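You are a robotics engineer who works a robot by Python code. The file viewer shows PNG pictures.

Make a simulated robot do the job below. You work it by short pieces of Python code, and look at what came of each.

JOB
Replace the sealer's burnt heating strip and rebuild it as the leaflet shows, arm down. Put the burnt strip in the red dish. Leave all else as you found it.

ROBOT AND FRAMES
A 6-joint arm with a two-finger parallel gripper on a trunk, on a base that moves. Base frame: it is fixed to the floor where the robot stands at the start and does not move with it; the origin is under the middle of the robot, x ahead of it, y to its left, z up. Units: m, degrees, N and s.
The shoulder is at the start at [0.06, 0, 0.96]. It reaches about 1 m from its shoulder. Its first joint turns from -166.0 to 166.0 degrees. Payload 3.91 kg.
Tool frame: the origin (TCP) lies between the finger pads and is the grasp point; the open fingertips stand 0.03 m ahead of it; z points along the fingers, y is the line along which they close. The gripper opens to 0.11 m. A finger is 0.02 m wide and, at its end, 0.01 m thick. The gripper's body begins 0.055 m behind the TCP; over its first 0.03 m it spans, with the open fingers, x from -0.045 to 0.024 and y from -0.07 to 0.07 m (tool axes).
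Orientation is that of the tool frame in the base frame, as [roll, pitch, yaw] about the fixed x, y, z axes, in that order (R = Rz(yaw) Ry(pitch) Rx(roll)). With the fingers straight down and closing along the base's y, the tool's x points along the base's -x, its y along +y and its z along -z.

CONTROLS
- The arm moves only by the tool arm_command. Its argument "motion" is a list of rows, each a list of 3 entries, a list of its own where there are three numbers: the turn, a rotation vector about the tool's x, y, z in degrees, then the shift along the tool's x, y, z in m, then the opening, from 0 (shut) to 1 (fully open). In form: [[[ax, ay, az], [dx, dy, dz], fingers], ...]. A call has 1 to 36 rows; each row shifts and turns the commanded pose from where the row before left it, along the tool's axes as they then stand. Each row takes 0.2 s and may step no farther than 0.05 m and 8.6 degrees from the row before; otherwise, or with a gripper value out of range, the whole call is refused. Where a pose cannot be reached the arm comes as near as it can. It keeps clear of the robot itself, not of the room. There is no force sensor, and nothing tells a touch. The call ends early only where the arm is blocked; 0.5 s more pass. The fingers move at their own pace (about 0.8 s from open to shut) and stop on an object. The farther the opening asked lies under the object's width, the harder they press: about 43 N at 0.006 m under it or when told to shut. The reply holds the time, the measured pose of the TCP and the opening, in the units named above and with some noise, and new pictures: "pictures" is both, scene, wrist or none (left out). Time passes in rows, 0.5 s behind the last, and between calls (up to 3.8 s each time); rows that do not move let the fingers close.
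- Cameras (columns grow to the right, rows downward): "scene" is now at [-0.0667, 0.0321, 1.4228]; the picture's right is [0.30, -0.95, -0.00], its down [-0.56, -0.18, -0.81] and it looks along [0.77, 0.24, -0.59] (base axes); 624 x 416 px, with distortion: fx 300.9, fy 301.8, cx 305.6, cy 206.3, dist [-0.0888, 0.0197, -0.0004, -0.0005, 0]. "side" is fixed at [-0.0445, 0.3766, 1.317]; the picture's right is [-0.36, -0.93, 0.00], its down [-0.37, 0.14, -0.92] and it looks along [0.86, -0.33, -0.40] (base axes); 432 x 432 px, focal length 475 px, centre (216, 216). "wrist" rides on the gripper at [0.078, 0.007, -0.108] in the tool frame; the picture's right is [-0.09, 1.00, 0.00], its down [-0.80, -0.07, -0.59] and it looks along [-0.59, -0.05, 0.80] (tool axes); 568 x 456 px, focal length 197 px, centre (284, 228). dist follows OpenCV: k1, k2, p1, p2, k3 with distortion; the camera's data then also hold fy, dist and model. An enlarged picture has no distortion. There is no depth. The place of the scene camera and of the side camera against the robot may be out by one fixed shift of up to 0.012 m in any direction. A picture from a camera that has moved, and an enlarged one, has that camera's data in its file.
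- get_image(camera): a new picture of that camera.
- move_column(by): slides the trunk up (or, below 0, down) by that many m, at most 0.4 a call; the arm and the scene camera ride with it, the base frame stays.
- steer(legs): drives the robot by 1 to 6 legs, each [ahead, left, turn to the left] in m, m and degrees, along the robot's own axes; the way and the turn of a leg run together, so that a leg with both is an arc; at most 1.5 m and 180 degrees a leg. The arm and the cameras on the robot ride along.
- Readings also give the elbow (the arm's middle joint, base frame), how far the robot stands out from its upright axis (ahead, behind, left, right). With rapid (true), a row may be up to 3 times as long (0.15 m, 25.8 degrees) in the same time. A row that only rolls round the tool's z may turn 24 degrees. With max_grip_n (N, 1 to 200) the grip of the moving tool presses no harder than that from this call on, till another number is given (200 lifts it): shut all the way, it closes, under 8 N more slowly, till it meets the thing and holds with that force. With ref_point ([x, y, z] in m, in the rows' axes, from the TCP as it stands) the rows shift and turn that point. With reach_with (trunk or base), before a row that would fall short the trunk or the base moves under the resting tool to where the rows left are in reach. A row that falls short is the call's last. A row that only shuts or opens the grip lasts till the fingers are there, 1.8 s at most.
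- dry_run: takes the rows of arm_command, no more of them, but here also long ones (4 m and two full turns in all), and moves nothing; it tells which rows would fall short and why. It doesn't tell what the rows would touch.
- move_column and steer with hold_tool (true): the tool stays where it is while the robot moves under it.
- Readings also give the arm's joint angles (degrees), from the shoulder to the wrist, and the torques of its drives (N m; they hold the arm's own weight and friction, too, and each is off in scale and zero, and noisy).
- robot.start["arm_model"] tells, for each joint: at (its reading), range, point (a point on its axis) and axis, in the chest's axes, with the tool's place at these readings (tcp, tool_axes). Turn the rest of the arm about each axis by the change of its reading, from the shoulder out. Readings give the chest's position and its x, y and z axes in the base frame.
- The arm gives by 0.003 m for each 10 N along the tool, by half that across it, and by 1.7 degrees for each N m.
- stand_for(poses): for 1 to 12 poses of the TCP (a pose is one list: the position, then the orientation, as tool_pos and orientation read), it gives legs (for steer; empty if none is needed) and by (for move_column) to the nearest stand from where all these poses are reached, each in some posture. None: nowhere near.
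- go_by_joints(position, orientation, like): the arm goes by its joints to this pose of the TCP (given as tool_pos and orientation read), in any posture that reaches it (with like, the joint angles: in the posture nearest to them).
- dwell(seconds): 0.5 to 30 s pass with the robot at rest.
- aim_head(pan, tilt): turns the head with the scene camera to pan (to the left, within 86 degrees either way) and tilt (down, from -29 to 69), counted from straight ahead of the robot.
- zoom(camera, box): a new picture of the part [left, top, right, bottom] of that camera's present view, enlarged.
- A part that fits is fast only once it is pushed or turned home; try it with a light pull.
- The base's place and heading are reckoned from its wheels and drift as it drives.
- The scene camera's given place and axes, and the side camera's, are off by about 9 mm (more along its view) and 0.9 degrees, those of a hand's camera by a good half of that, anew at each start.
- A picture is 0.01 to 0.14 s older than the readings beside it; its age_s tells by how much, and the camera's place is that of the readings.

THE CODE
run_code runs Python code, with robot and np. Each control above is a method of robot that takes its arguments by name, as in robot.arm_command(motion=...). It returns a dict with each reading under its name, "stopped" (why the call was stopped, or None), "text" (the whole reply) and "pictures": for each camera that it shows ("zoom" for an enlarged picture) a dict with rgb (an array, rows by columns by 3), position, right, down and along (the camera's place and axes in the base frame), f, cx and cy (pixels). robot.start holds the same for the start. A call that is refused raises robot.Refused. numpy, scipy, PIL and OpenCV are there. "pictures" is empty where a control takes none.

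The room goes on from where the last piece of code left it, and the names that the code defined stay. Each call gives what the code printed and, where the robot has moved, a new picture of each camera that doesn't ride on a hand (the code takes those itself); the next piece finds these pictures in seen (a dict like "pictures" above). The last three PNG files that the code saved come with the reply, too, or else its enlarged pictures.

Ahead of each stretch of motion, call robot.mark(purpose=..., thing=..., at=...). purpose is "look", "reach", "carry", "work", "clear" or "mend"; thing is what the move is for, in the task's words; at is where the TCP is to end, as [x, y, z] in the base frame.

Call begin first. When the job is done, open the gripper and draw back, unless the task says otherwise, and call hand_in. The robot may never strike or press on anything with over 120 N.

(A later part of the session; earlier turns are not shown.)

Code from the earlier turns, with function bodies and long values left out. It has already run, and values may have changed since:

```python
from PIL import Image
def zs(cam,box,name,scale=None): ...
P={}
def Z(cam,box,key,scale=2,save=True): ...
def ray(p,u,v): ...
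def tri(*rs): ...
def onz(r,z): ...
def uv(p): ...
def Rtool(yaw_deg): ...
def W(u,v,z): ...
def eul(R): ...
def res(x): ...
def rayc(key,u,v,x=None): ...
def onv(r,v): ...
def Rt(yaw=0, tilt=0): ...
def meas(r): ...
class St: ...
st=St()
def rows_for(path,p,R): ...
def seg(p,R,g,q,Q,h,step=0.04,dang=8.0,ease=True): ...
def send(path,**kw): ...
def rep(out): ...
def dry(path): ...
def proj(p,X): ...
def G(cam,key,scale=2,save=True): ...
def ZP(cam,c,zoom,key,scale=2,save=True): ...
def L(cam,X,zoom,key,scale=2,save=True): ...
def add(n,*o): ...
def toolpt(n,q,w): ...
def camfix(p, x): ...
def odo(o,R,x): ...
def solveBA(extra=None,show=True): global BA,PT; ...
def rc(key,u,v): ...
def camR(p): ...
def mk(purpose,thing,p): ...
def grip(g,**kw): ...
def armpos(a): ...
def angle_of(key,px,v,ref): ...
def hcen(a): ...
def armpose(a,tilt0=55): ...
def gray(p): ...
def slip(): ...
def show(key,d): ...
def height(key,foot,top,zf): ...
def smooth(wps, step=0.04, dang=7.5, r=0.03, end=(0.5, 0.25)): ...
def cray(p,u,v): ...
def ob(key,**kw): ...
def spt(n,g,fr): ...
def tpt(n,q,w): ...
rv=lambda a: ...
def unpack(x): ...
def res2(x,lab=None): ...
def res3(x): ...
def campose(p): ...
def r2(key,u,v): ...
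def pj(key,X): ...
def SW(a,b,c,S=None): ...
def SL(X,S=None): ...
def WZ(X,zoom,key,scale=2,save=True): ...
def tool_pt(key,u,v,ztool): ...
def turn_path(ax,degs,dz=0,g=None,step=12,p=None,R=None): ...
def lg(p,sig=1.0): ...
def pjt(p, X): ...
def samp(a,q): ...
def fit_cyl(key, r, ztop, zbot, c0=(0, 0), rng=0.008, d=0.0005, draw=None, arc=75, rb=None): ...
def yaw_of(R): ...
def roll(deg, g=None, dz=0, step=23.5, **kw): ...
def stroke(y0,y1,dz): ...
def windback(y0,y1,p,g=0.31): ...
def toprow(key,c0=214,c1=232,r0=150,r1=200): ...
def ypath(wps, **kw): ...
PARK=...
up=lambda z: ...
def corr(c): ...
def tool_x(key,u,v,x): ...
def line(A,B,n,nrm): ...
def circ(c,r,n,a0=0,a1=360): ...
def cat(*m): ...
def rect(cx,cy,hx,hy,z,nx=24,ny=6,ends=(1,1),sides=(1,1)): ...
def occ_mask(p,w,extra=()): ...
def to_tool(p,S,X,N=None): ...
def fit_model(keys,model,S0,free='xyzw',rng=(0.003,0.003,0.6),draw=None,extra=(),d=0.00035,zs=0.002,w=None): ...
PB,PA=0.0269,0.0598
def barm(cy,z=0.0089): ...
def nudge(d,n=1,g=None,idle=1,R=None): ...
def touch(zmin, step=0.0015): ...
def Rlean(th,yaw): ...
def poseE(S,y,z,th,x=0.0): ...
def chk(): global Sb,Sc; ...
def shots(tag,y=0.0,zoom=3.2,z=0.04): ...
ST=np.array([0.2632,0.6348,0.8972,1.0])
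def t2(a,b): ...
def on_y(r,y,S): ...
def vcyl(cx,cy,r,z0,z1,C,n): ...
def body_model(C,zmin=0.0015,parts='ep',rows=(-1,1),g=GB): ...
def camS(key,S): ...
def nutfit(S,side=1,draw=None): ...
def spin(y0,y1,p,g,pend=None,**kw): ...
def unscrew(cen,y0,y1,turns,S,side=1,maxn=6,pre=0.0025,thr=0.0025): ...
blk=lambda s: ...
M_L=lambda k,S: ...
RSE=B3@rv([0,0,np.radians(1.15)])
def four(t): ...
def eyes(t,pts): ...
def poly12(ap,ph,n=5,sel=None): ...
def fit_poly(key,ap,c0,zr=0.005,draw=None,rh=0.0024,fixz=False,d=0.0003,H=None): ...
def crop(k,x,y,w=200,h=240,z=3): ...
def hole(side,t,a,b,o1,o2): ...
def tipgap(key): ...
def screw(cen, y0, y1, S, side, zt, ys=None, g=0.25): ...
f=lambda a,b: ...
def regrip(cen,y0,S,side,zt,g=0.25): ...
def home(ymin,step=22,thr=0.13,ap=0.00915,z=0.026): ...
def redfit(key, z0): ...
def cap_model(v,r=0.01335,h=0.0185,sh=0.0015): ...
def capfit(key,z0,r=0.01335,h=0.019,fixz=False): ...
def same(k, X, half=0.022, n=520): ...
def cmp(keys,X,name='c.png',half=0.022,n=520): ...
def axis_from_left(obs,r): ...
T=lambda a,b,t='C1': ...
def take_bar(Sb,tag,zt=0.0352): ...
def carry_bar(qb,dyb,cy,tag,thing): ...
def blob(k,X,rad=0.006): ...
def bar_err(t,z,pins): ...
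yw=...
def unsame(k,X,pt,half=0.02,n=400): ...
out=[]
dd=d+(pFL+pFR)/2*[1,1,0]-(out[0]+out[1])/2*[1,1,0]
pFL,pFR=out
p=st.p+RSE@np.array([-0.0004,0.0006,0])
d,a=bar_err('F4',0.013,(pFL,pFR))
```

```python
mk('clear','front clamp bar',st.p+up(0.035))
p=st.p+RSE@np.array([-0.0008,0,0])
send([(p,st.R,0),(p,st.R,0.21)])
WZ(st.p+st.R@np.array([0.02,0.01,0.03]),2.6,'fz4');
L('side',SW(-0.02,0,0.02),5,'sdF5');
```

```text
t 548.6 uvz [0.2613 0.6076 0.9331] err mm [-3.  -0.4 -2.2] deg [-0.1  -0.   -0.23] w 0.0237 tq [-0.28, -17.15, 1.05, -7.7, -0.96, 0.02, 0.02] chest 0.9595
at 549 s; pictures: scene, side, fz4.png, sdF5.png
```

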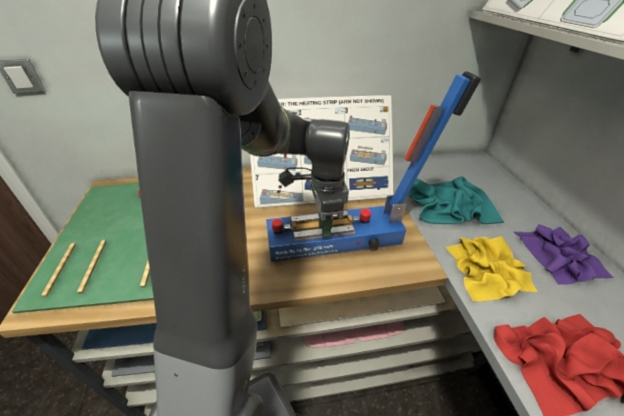

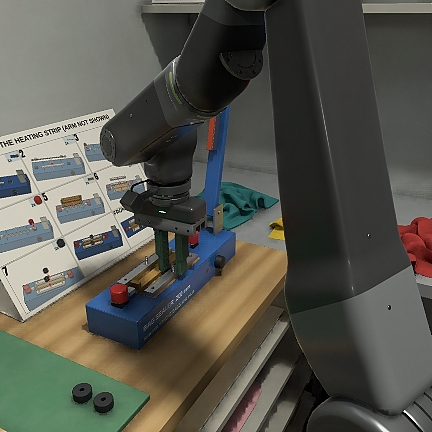

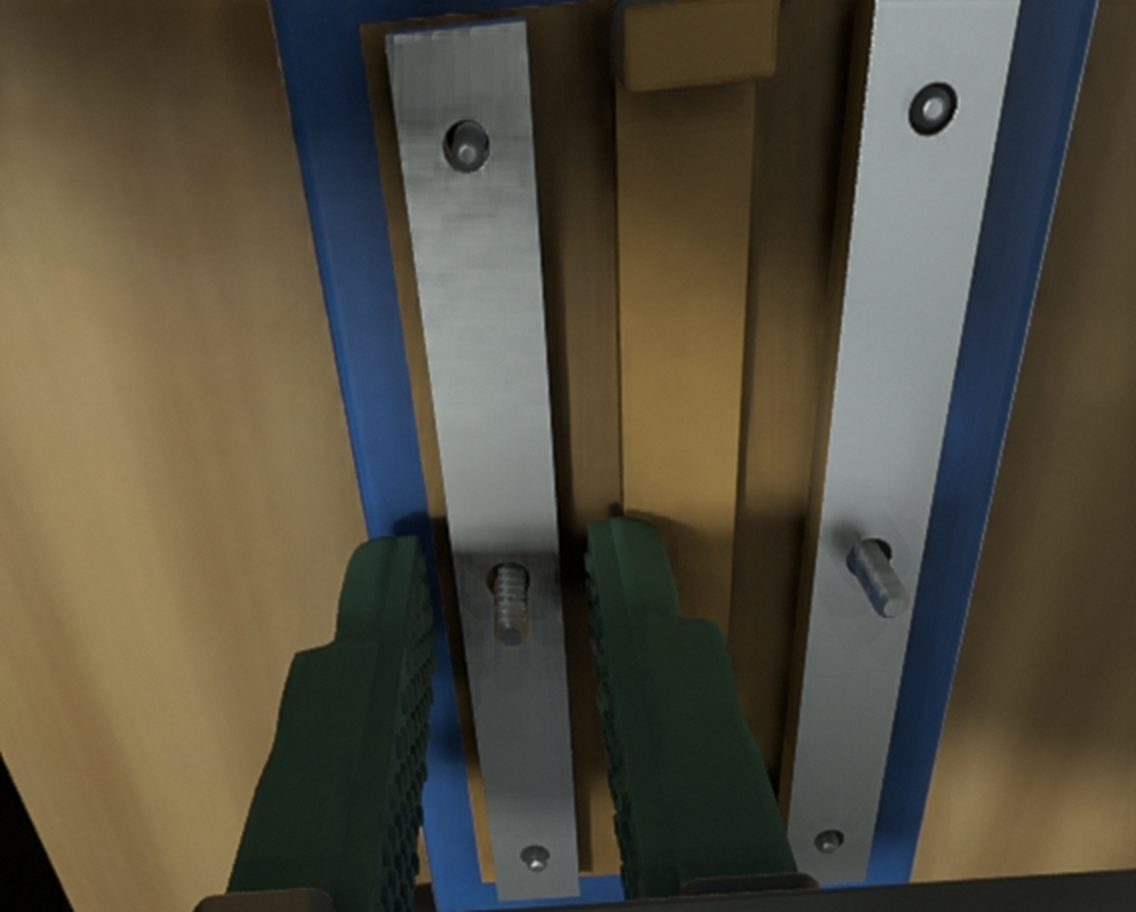

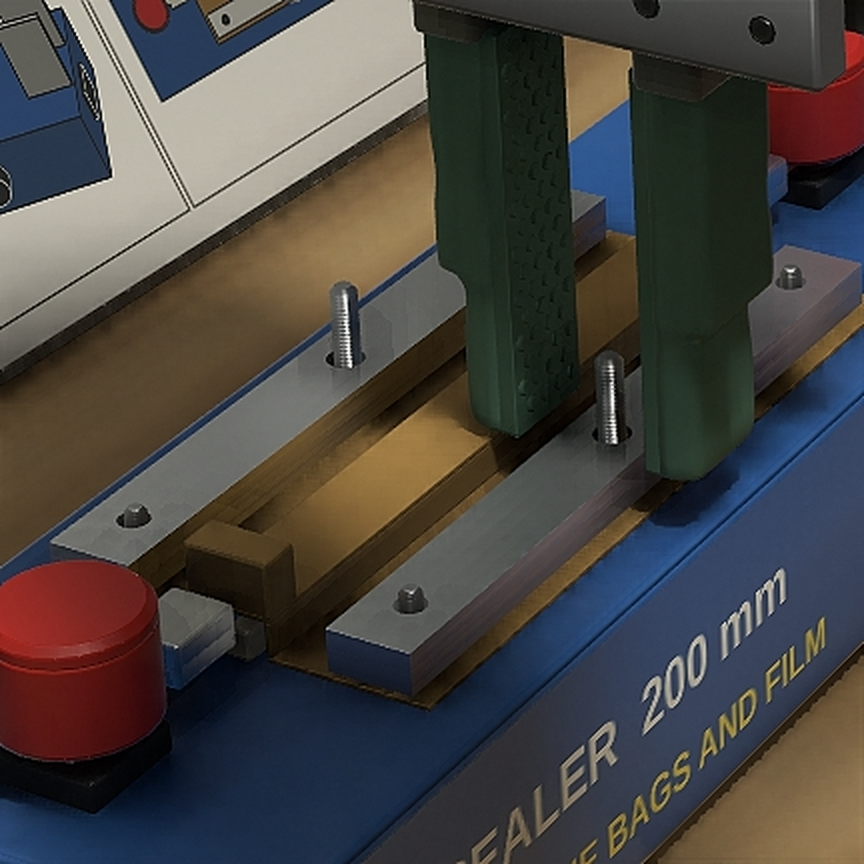

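```python
pg=PARK['kB']+up(0.884)
mk('reach','back black knob',pg)
st.yaw=yw
path=ypath([(st.p+up(0.04),yw+3,0.24),(W(0.10,0.592,0.972),75,0.33),(PARK['kB']+up(0.945)+W(0.012,0,0),112,0.33),(PARK['kB']+up(0.915),120,0.33),(PARK['kB']+up(0.899),120,0.33)],r=[0.012,0.03,0.02,0.006])
path+=[path[-1]]
print(len(path)); send(path)
WZ(st.p+st.R@np.array([0,0,0.036]),5,'gK1')
for k in ('pk_kB','pk_kF','kB_up','kF_up'): print(k,P[k]['f'],uv(P[k]['cmd'][0]),fit_cyl(k,0.012,0.0205,0.0315,rng=0.004))
print([(z,fit_cyl('gK1',0.012,z,z+0.011)) for z in (0.033,0.0355,0.038)])
Image.fromarray(np.hstack([(np.clip(P[k]['rgb']/255.,0,1)**0.6*255).astype(np.uint8) for k in ('pk_kB','kB_up','gK1')])).save('c.png')
L('scene',SW(0,0,0.02),6,'scK0');
```

```text
21
t 553.7 uvz [0.0123 0.5875 0.8966] err mm [-2.7  1.5 -2.4] deg [-0.17 -0.1  -0.09] w 0.0357 tq [-0.15, -13.1, 1.04, -6.5, -0.82, -0.02, -0.01] chest 0.9603
pk_kB 982.8 [0.015 0.586 0.884] (array([0.0009, 0.0014]), np.float32(0.32164738))
pk_kF 982.8 [0.015  0.55   0.8845] (array([ 0.001 , -0.0001]), np.float32(0.31931078))
kB_up 982.8 [0.2621 0.6619 0.963 ] (array([0.0008, 0.0001]), np.float32(0.66357267))
kF_up 982.8 [0.2622 0.6078 0.9623] (array([0.0005, 0.0001]), np.float32(0.70918125))
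[(0.033, (array([0.0003, 0.0012]), np.float32(0.3765549))), (0.0355, (array([-0.0013,  0.0012]), np.float32(0.36298445))), (0.038, (array([-0.0026,  0.0016]), np.float32(0.32032388)))]
at 554 s; pictures: scene, side, gK1.png, c.png, scK0.png
```

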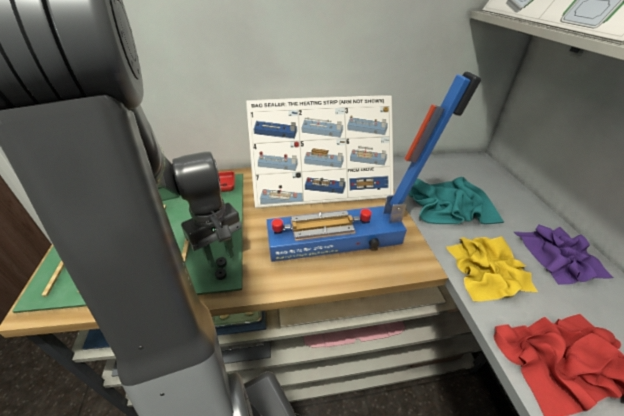

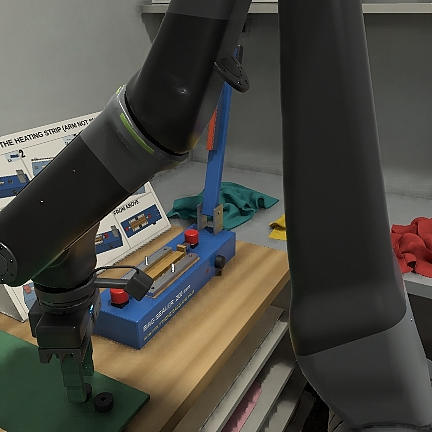

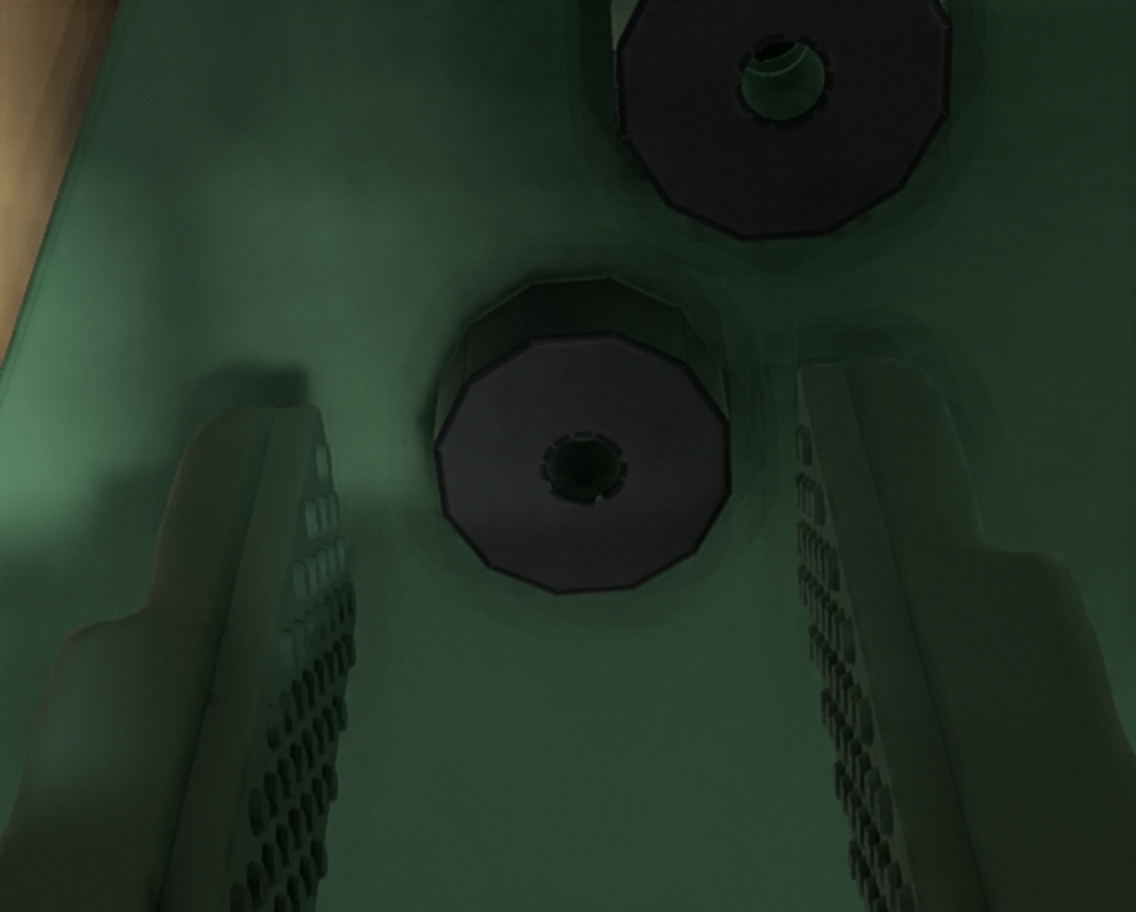

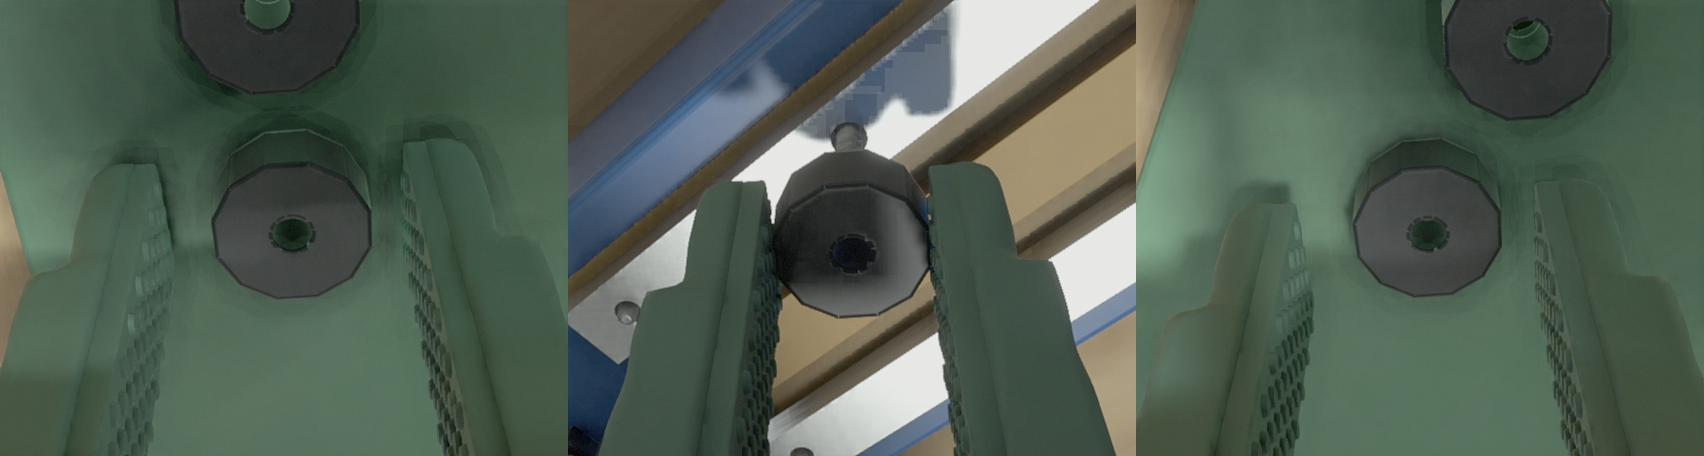

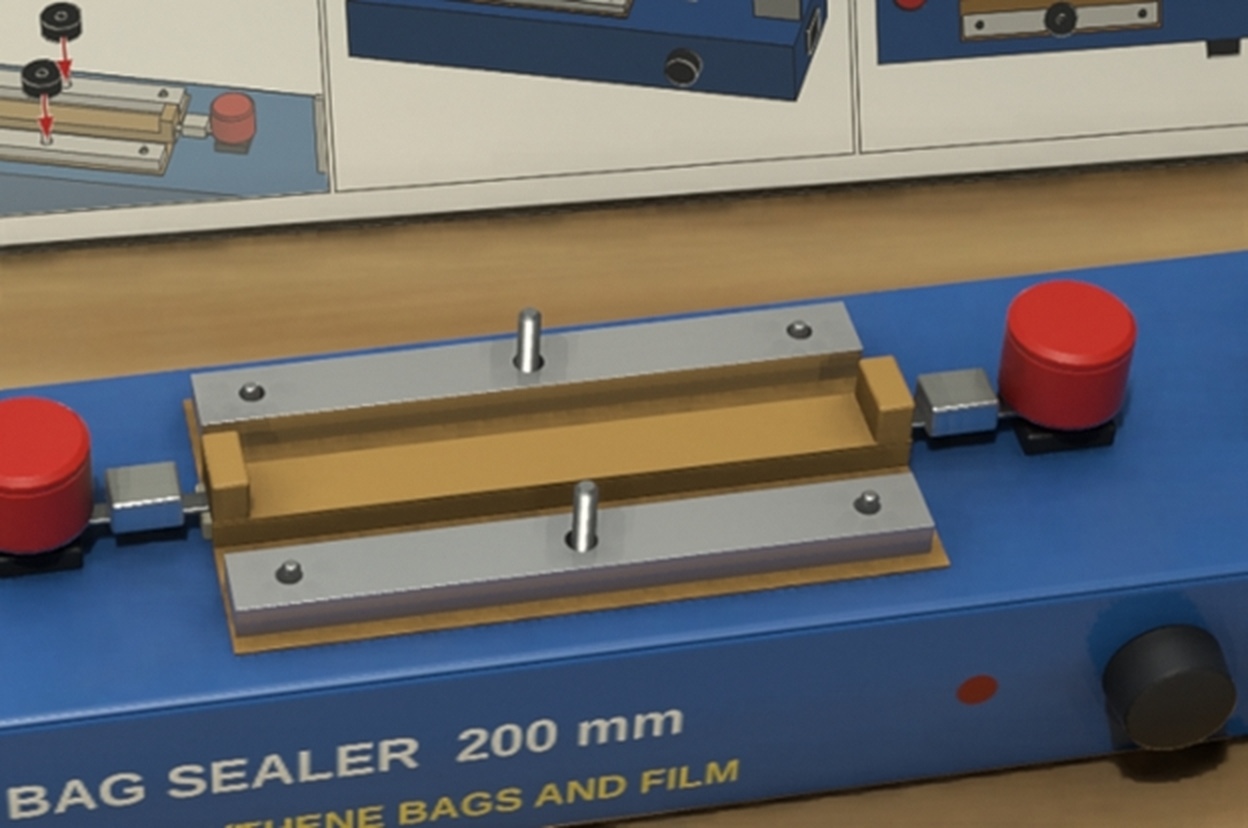

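```python
AK=0.0121
for k,z in (('kB_up',0.022),('kF_up',0.022),('pk_kB',0.022),('pk_kF',0.022),('gK1',0.035)):
    print(k,fit_poly(k,AK,(0,0,z),rh=None,draw='f.png'))
```

```text
kB_up (array([-0.0003, -0.0001,  0.0227,  1.0423]), np.float64(0.49545493721961975))
kF_up (array([-0.0002, -0.0001,  0.0221,  1.3647]), np.float64(0.5464254021644592))
pk_kB (array([0.0005, 0.0012, 0.0213, 0.3629]), np.float64(0.43218809366226196))
pk_kF (array([ 0.0002, -0.0001,  0.0222,  0.7922]), np.float64(0.4130174219608307))
gK1 (array([-0.0017,  0.0012,  0.0366,  0.105 ]), np.float64(0.4234188497066498))
at 554 s; pictures: f.png
```

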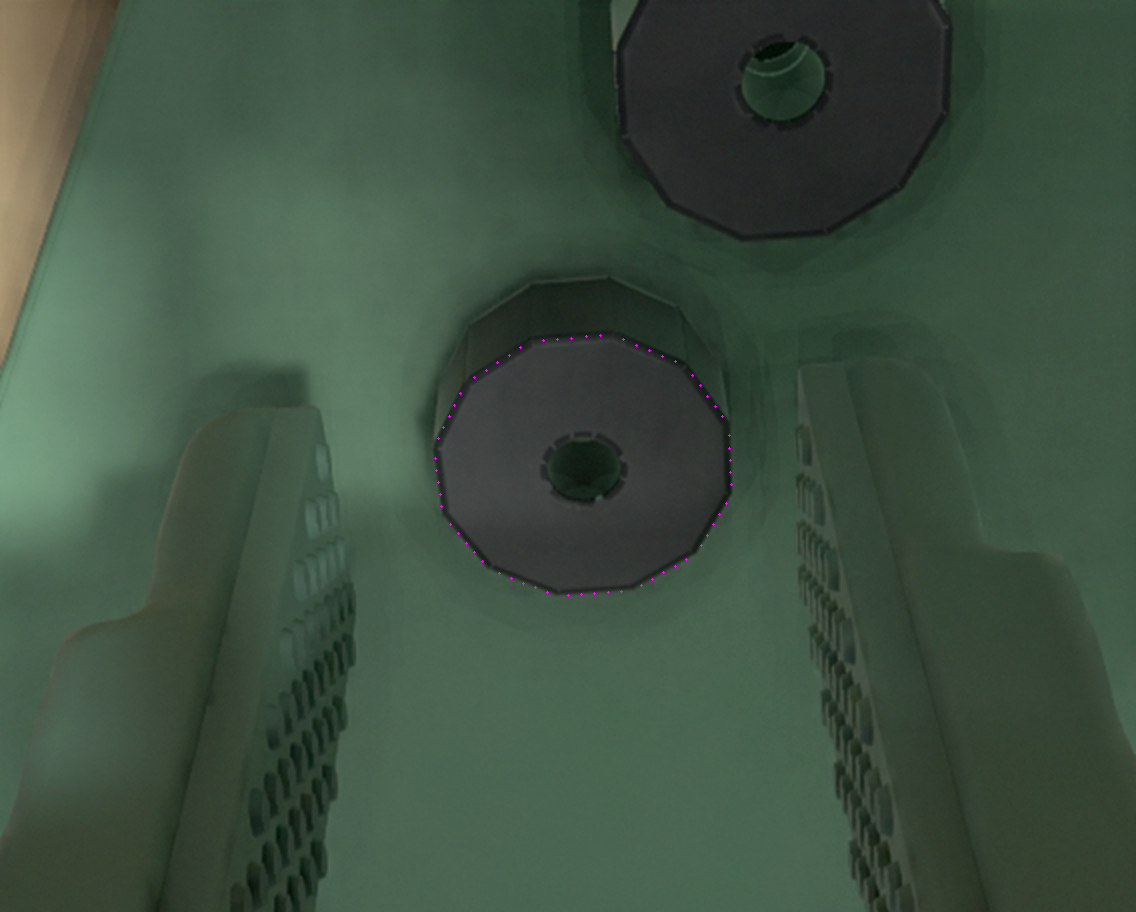

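```python
def take_knob(v,tag,yaw):
    pg=st.p+st.R@np.array([v[0],v[1],v[2]-0.0223])
    send([(pg+up(0.008),Rt(yaw),0.33),(pg+up(0.002),Rt(yaw),0.33),(pg,Rt(yaw),0.33),(pg,Rt(yaw),0.33)]); st.yaw=yaw
    WZ(st.p+st.R@np.array([0,0,0.028]),5,tag,save=False); v,s=fit_poly(tag,AK,(0,0,0.022),rh=None); print(v,s)
    if np.hypot(v[0],v[1])>0.0009 or abs(v[2]-0.0223)>0.0015:
        p=st.p+st.R@np.array([v[0]*0.8,v[1]*0.8,(v[2]-0.0223)*0.7]); send([(p,st.R.copy(),0.33),(p,st.R.copy(),0)],max_grip_n=18)
    else: grip(0,max_grip_n=18)
    WZ(st.p+st.R@np.array([0,0,0.028]),5,tag+'g'); v,s=fit_poly(tag+'g',AK,(0,0,0.022),rh=None); print(v,s); return v
vk=take_knob(np.array([-0.0016,0.0012,0.0364]),'gK2',120)
```

```text
t 554.7 uvz [0.0117 0.5875 0.8832] err mm [-1.4  0.8 -1.7] deg [-0.17 -0.1  -0.09] w 0.0357 tq [-0.81, -14.47, 1.04, -6.28, -0.86, 0.07, 0.08] chest 0.9603
[0.0018 0.0009 0.0209 0.4721] 0.42784538865089417
t 556.2 uvz [0.0119 0.5859 0.8849] err mm [-1.3  0.7 -1. ] deg [-0.31 -0.06 -0.09] w 0.0235 tq [-0.18, -13.52, 1.03, -6.12, -0.85, 0.04, 0.02] chest 0.9603
[ 0.0005 -0.      0.0223  0.1696] 0.45143428444862366
at 556 s; pictures: scene, side, gK2g.png
```

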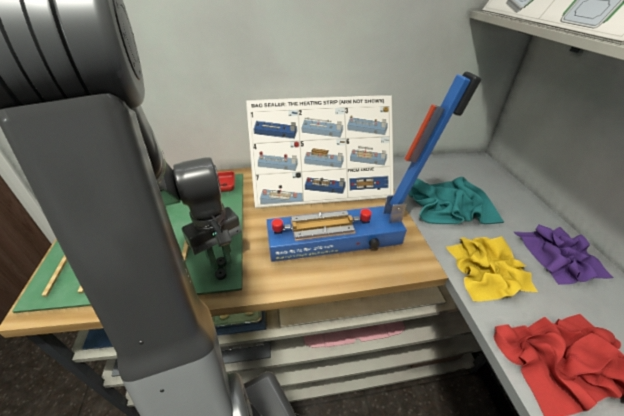

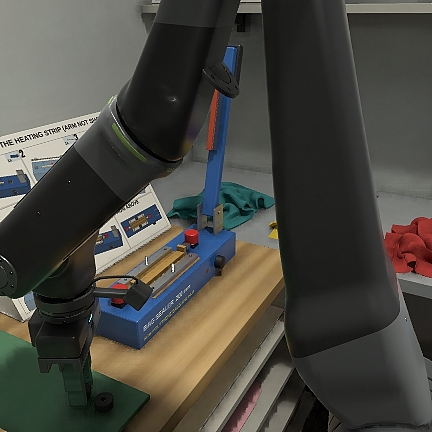

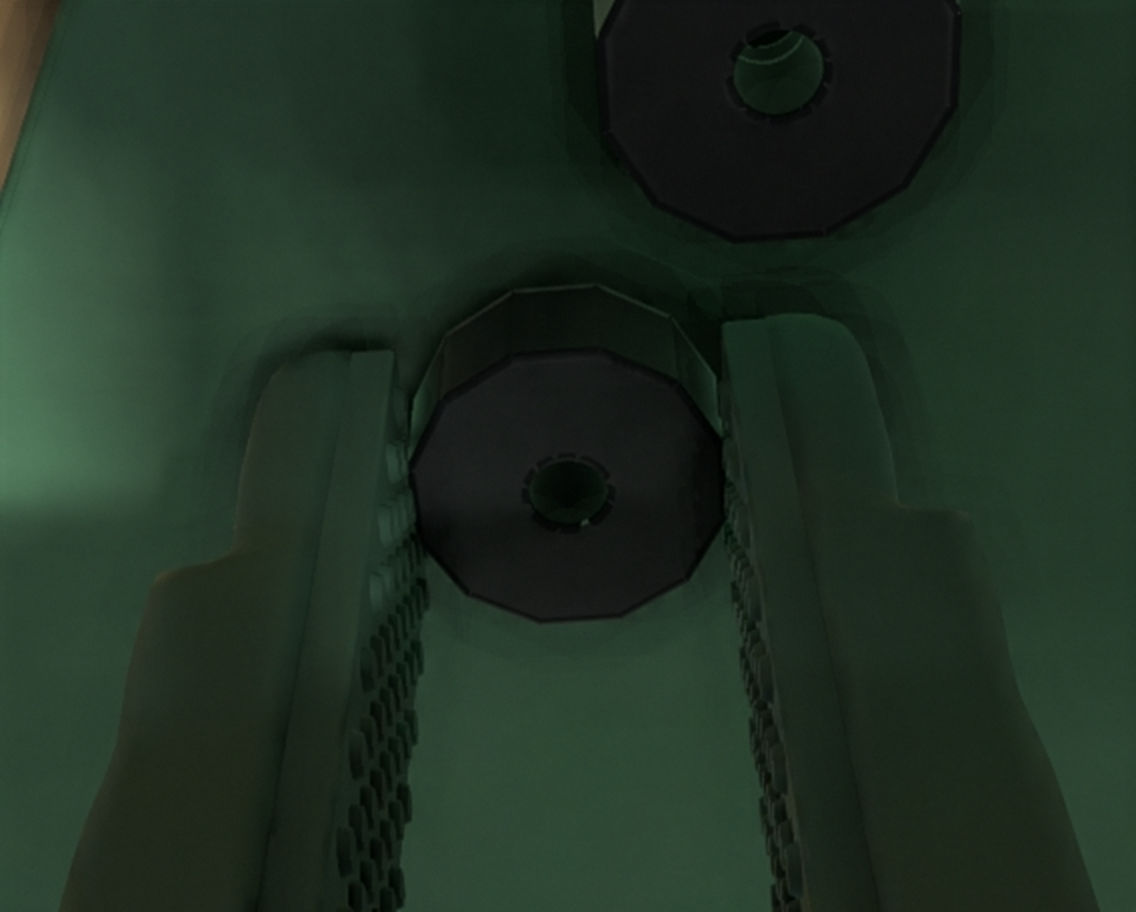

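```python
cB=W(0.2625,0.6617,0.9442)
mk('carry','back black knob',cB)
path=ypath([(st.p+up(0.07),135,0),(W(0.13,0.62,0.98),180,0),(W(0.25,0.658,0.978),228,0),(cB+up(0.022),236,0),(cB+up(0.0145),236,0)],r=[0.035,0.03,0.012,0.004])
path+=[path[-1]]
print(len(path)); send(path)
WZ(st.p+st.R@np.array([0,0,0.04]),5,'hK1'); L('side',SW(0,PB,0.025),6,'sdK1');L('scene',SW(0,PB,0.025),6,'scK1');
```

```text
20
t 561.4 uvz [0.2596 0.6617 0.9571] err mm [-2.9  0.  -1.6] deg [-0.22  0.03 -0.19] w 0.0234 tq [-0.53, -18.86, 1.05, -8.31, -1.1, 0.03, 0.02] chest 0.9602
at 561 s; pictures: scene, side, hK1.png, sdK1.png, scK1.png
```

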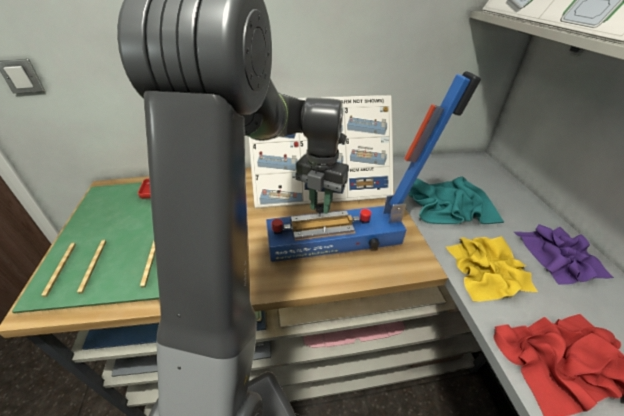

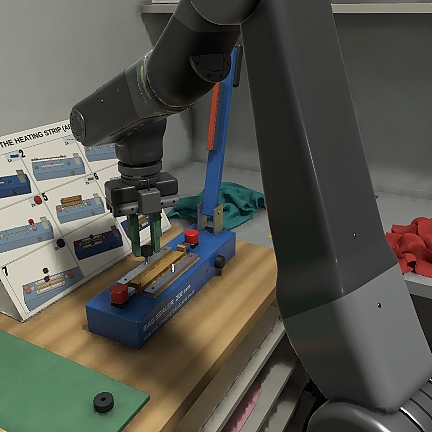

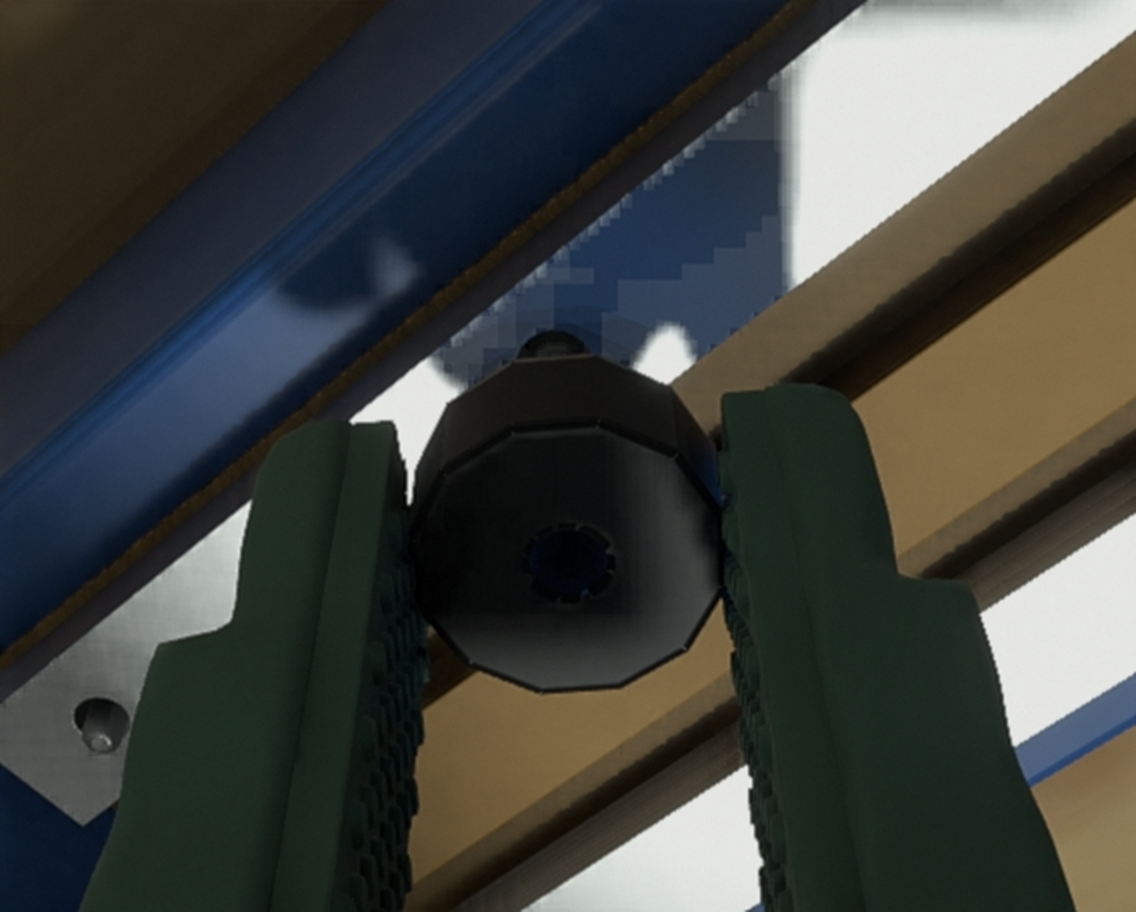

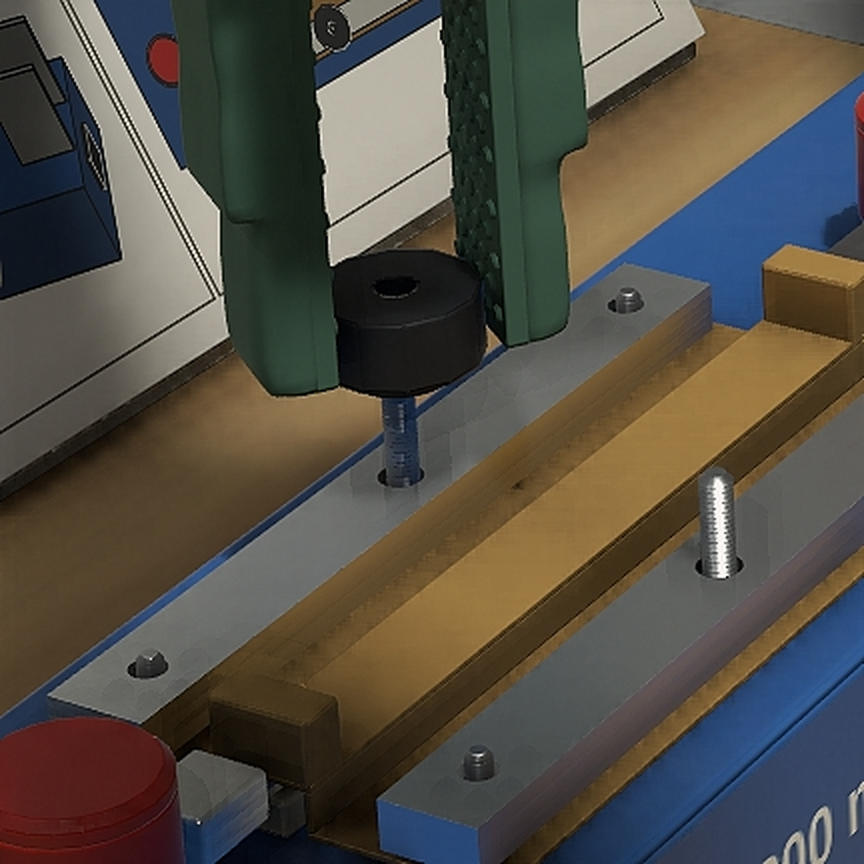

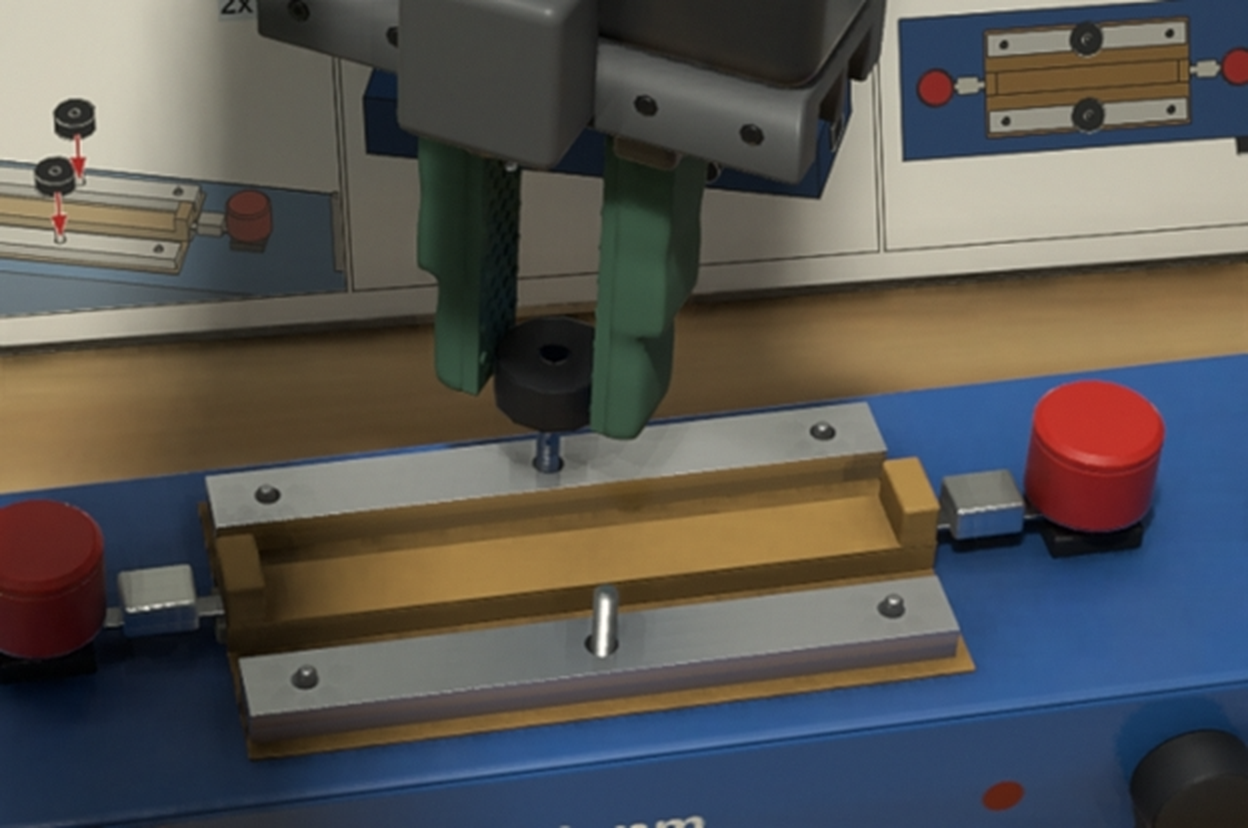

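```python
h,e=T((395,287),(555,353),'K1'); a,e1=T((149.5,655),(268,489.5),'K1'); b,e2=T((627,291.5),(823,426),'K1'); s,e3=T((403,478),(547.5,464),'K1'); f_,e4=T((716,472),(606,590),'K1')
for x,ee in ((h,e),(a,e1),(b,e2),((a+b)/2,0),(s,e3),(f_,e4)): print((x*1000).round(2),ee)
```

```text
[ 0.15 25.71 40.08] [0.0002, 0.0002]
[-59.55  26.09  11.22] [0.0, 0.0]
[59.56 26.66 11.44] [0.0, 0.0]
[ 0.   26.37 11.33] 0
[-0.06 26.56  9.  ] [0.0002, 0.0002]
[ -0.43 -27.9   23.88] [0.0001, 0.0001]
at 561 s; pictures: none, as the robot has not moved
```

```python
sB=np.array([0.0,0.02645,0])
def knob_err(t,s,z):
    X=SW(s[0],s[1],z,ST); L('side',SW(0,np.sign(s[1])*PB,0.025),6,'sd'+t,save=False);L('scene',SW(0,np.sign(s[1])*PB,0.025),6,'sc'+t,save=False)
    a,b=blob('sd'+t,X,0.0055),blob('sc'+t,X,0.0055); x,e=T(a,b,t); d=x-np.r_[s[:2],0]; print(a.round(1),b.round(1),(d*1000).round(2),e)
    Image.fromarray(np.hstack([(np.clip(same(k,X+up(-0.008),0.025,500)/255.,0,1)**0.65*255).astype(np.uint8) for k in ('sd'+t,'sc'+t)])).save('c.png'); return d
p=st.p+RSE@np.array([-0.0001,0.0007,-0.003])
send([(st.p+(p-st.p)*0.6,st.R,0),(p,st.R,0),(p,st.R,0)])
d=knob_err('K2',sB,0.037)
```

```text
t 562.0 uvz [0.2607 0.6626 0.9541] err mm [-1.7  0.2 -1.6] deg [-0.22  0.03 -0.19] w 0.0234 tq [-0.84, -19.57, 0.99, -7.92, -1.13, -0.11, 0.07] chest 0.9602
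[385.2 298.2] [551.2 355.5] [-0.23  0.87 38.1 ] [0.0002, 0.0002]
at 562 s; pictures: scene, side, c.png
```

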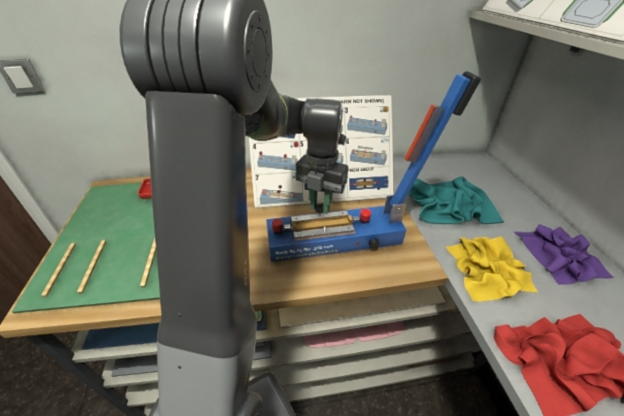

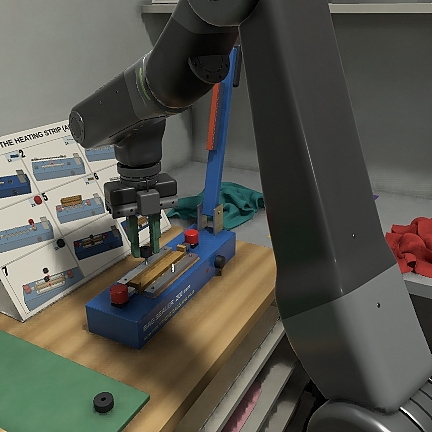

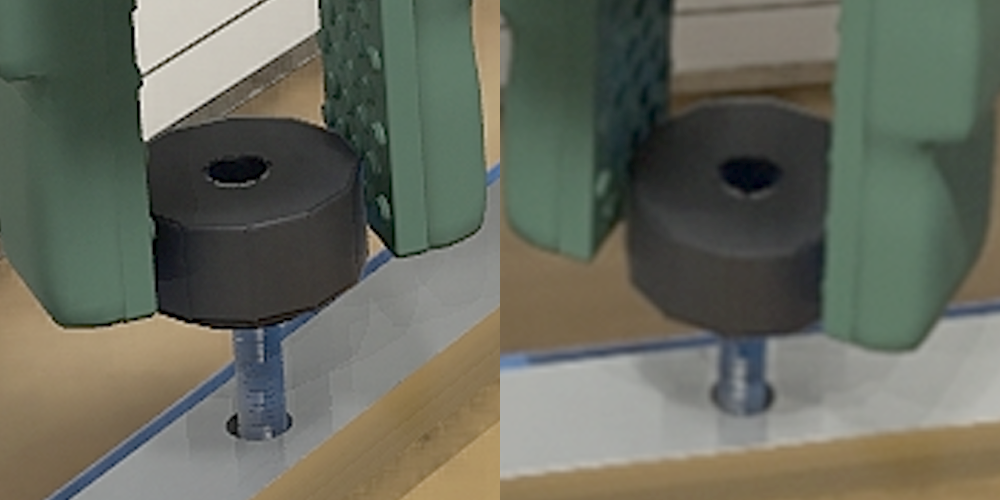

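```python
p=st.p+RSE@np.array([0.0002,-0.0006,0])
send([(p+up(z),st.R,0) for z in (-0.0005,-0.002,-0.004,-0.0065,-0.009,-0.009)])
d=knob_err('K3',sB,0.029)
WZ(st.p+st.R@np.array([0,0,0.028]),5,'hK3'); print(fit_poly('hK3',AK,(0,0,0.022),rh=None))
```

```text
t 563.3 uvz [0.2608 0.661  0.948 ] err mm [-1.8 -0.9  1.3] deg [-0.22  0.03 -0.19] w 0.0234 tq [-0.9, -19.83, 1.05, -7.85, -1.16, -0.09, 0.06] chest 0.9602
[396.  347.2] [551.5 387.3] [-0.11 -0.32 30.48] [0.0002, 0.0002]
(array([-0.0023, -0.0002,  0.0258,  0.8927]), np.float64(0.5229649543762207))
at 563 s; pictures: scene, side, c.png, hK3.png
```

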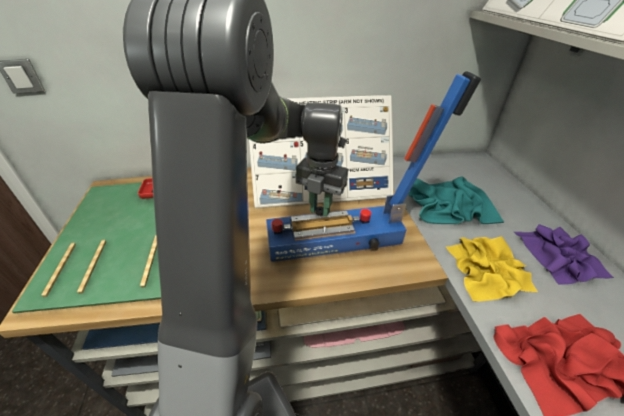

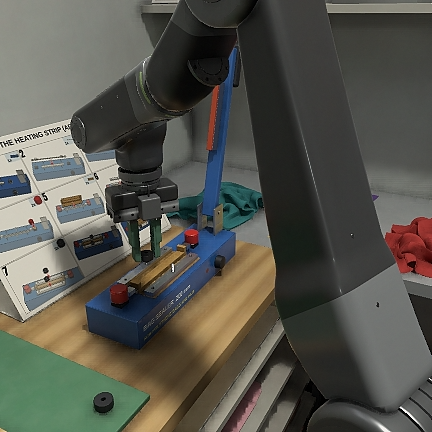

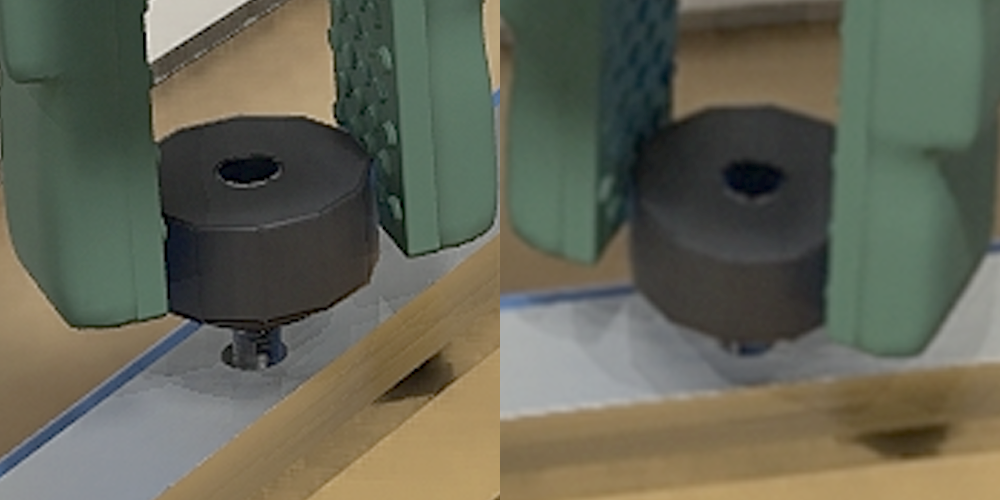

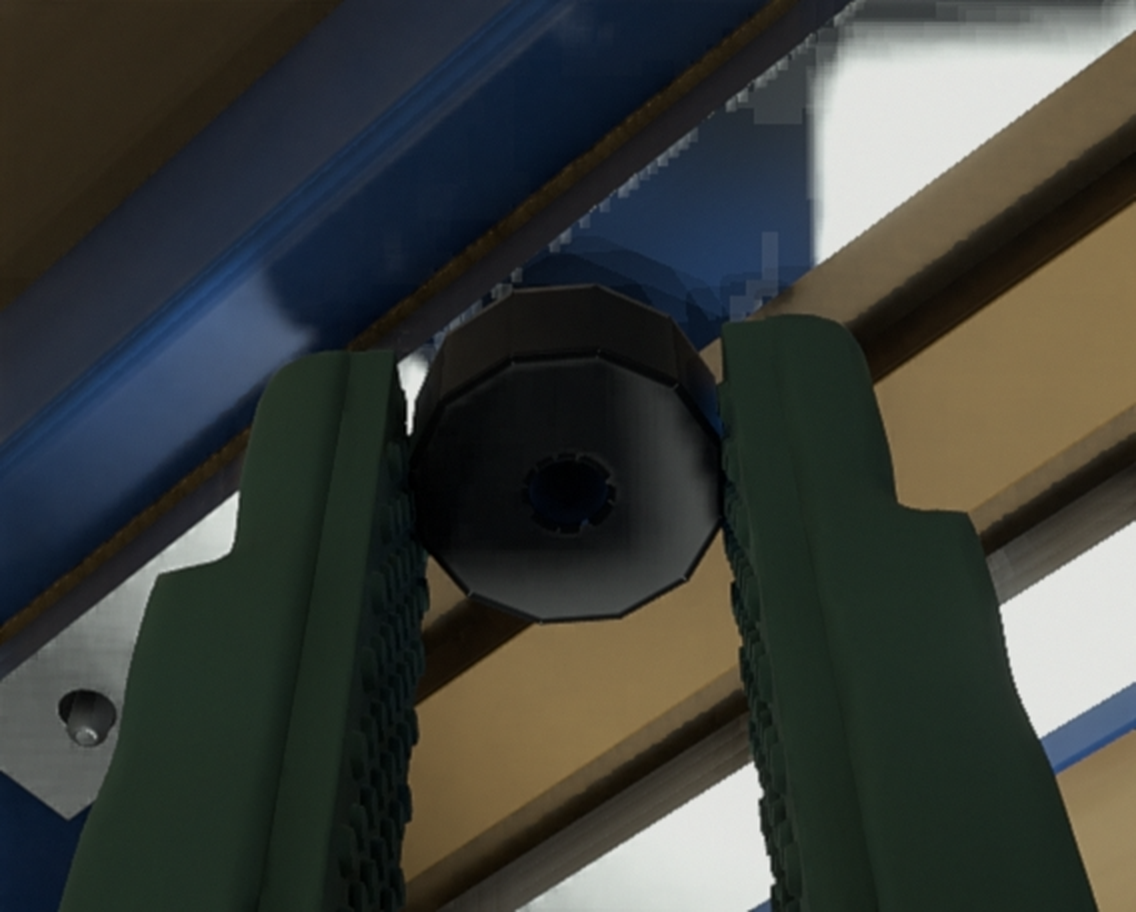

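```python
import inspect
print(uv(st.p), st.yaw, st.g)
```

```text
[0.2626 0.6618 0.9467] 236 0
at 563 s; pictures: none, as the robot has not moved
```

```python
mk('carry','back black knob',st.p+up(-0.0045))
nudge(up(-0.0045),n=2,idle=1)
d=knob_err('kb5',(-0.0003,0.0267),0.026)
WZ(st.p+st.R@np.array([0,0,0.028]),5,'kb5g',save=False); print(fit_poly('kb5g',AK,(0,0,0.022),rh=None))
```

```text
t 564.0 uvz [0.2594 0.6608 0.9423] err mm [-3.2 -1.   0.1] deg [-0.17  0.11 -0.19] w 0.0235 tq [0.21, -17.55, 0.98, -7.3, -0.94, 0.04, -0.01] chest 0.9603
[395.7 373.1] [550.2 402.2] [ 0.13 -0.25 26.22] [0.0002, 0.0002]
(array([-0.0023, -0.0002,  0.0262,  1.0008]), np.float64(0.5356876254081726))
at 564 s; pictures: scene, side, c.png
```

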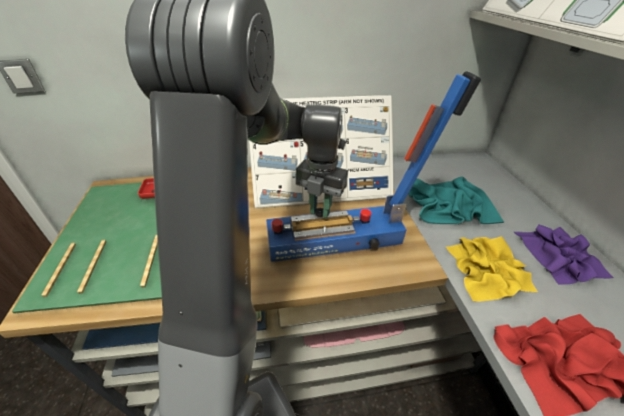

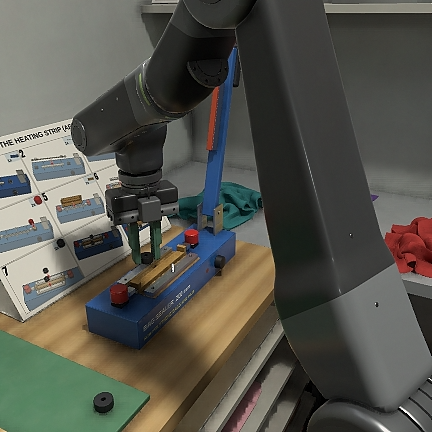

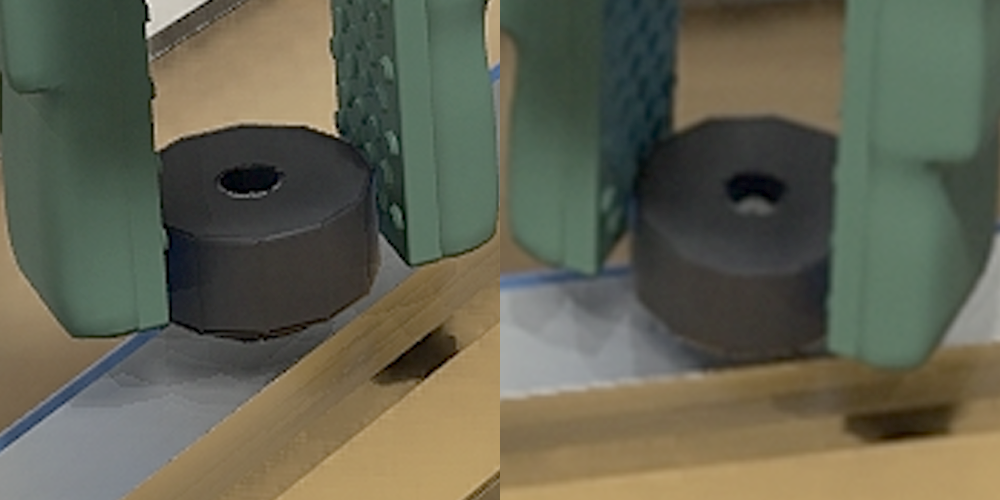

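```python
WZ(st.p+st.R@np.array([0,0,0.028]),5,'kb5g'); print(fit_poly('kb5g',AK,(0,0,0.022),rh=None)); print(fit_poly('kb5g',AK,(0,0,0.0223),rh=None,fixz=True))
for l in st.log[-8:]: print(uv(l[0]).round(4), uv(np.array(l[2])).round(4), l[4], l[5])
```

```text
(array([ 0.0001, -0.0001,  0.023 , -0.6688]), np.float64(0.5356121063232422))
(array([ 0.0005, -0.    ,  0.0223, -0.7126]), np.float64(0.5279359221458435))
[0.2643 0.6081 0.9353] [0.2613 0.6076 0.9331] 0.0237 [-0.28, -17.15, 1.05, -7.7, -0.96, 0.02, 0.02]
[0.015 0.586 0.899] [0.0123 0.5875 0.8966] 0.0357 [-0.15, -13.1, 1.04, -6.5, -0.82, -0.02, -0.01]
[0.0132 0.5868 0.8849] [0.0117 0.5875 0.8832] 0.0357 [-0.81, -14.47, 1.04, -6.28, -0.86, 0.07, 0.08]
[0.0132 0.5852 0.8859] [0.0119 0.5859 0.8849] 0.0235 [-0.18, -13.52, 1.03, -6.12, -0.85, 0.04, 0.02]
[0.2625 0.6617 0.9587] [0.2596 0.6617 0.9571] 0.0234 [-0.53, -18.86, 1.05, -8.31, -1.1, 0.03, 0.02]
[0.2624 0.6624 0.9557] [0.2607 0.6626 0.9541] 0.0234 [-0.84, -19.57, 0.99, -7.92, -1.13, -0.11, 0.07]
[0.2626 0.6618 0.9467] [0.2608 0.661  0.948 ] 0.0234 [-0.9, -19.83, 1.05, -7.85, -1.16, -0.09, 0.06]
[0.2626 0.6618 0.9422] [0.2594 0.6608 0.9423] 0.0235 [0.21, -17.55, 0.98, -7.3, -0.94, 0.04, -0.01]
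at 564 s; pictures: kb5g.png
```

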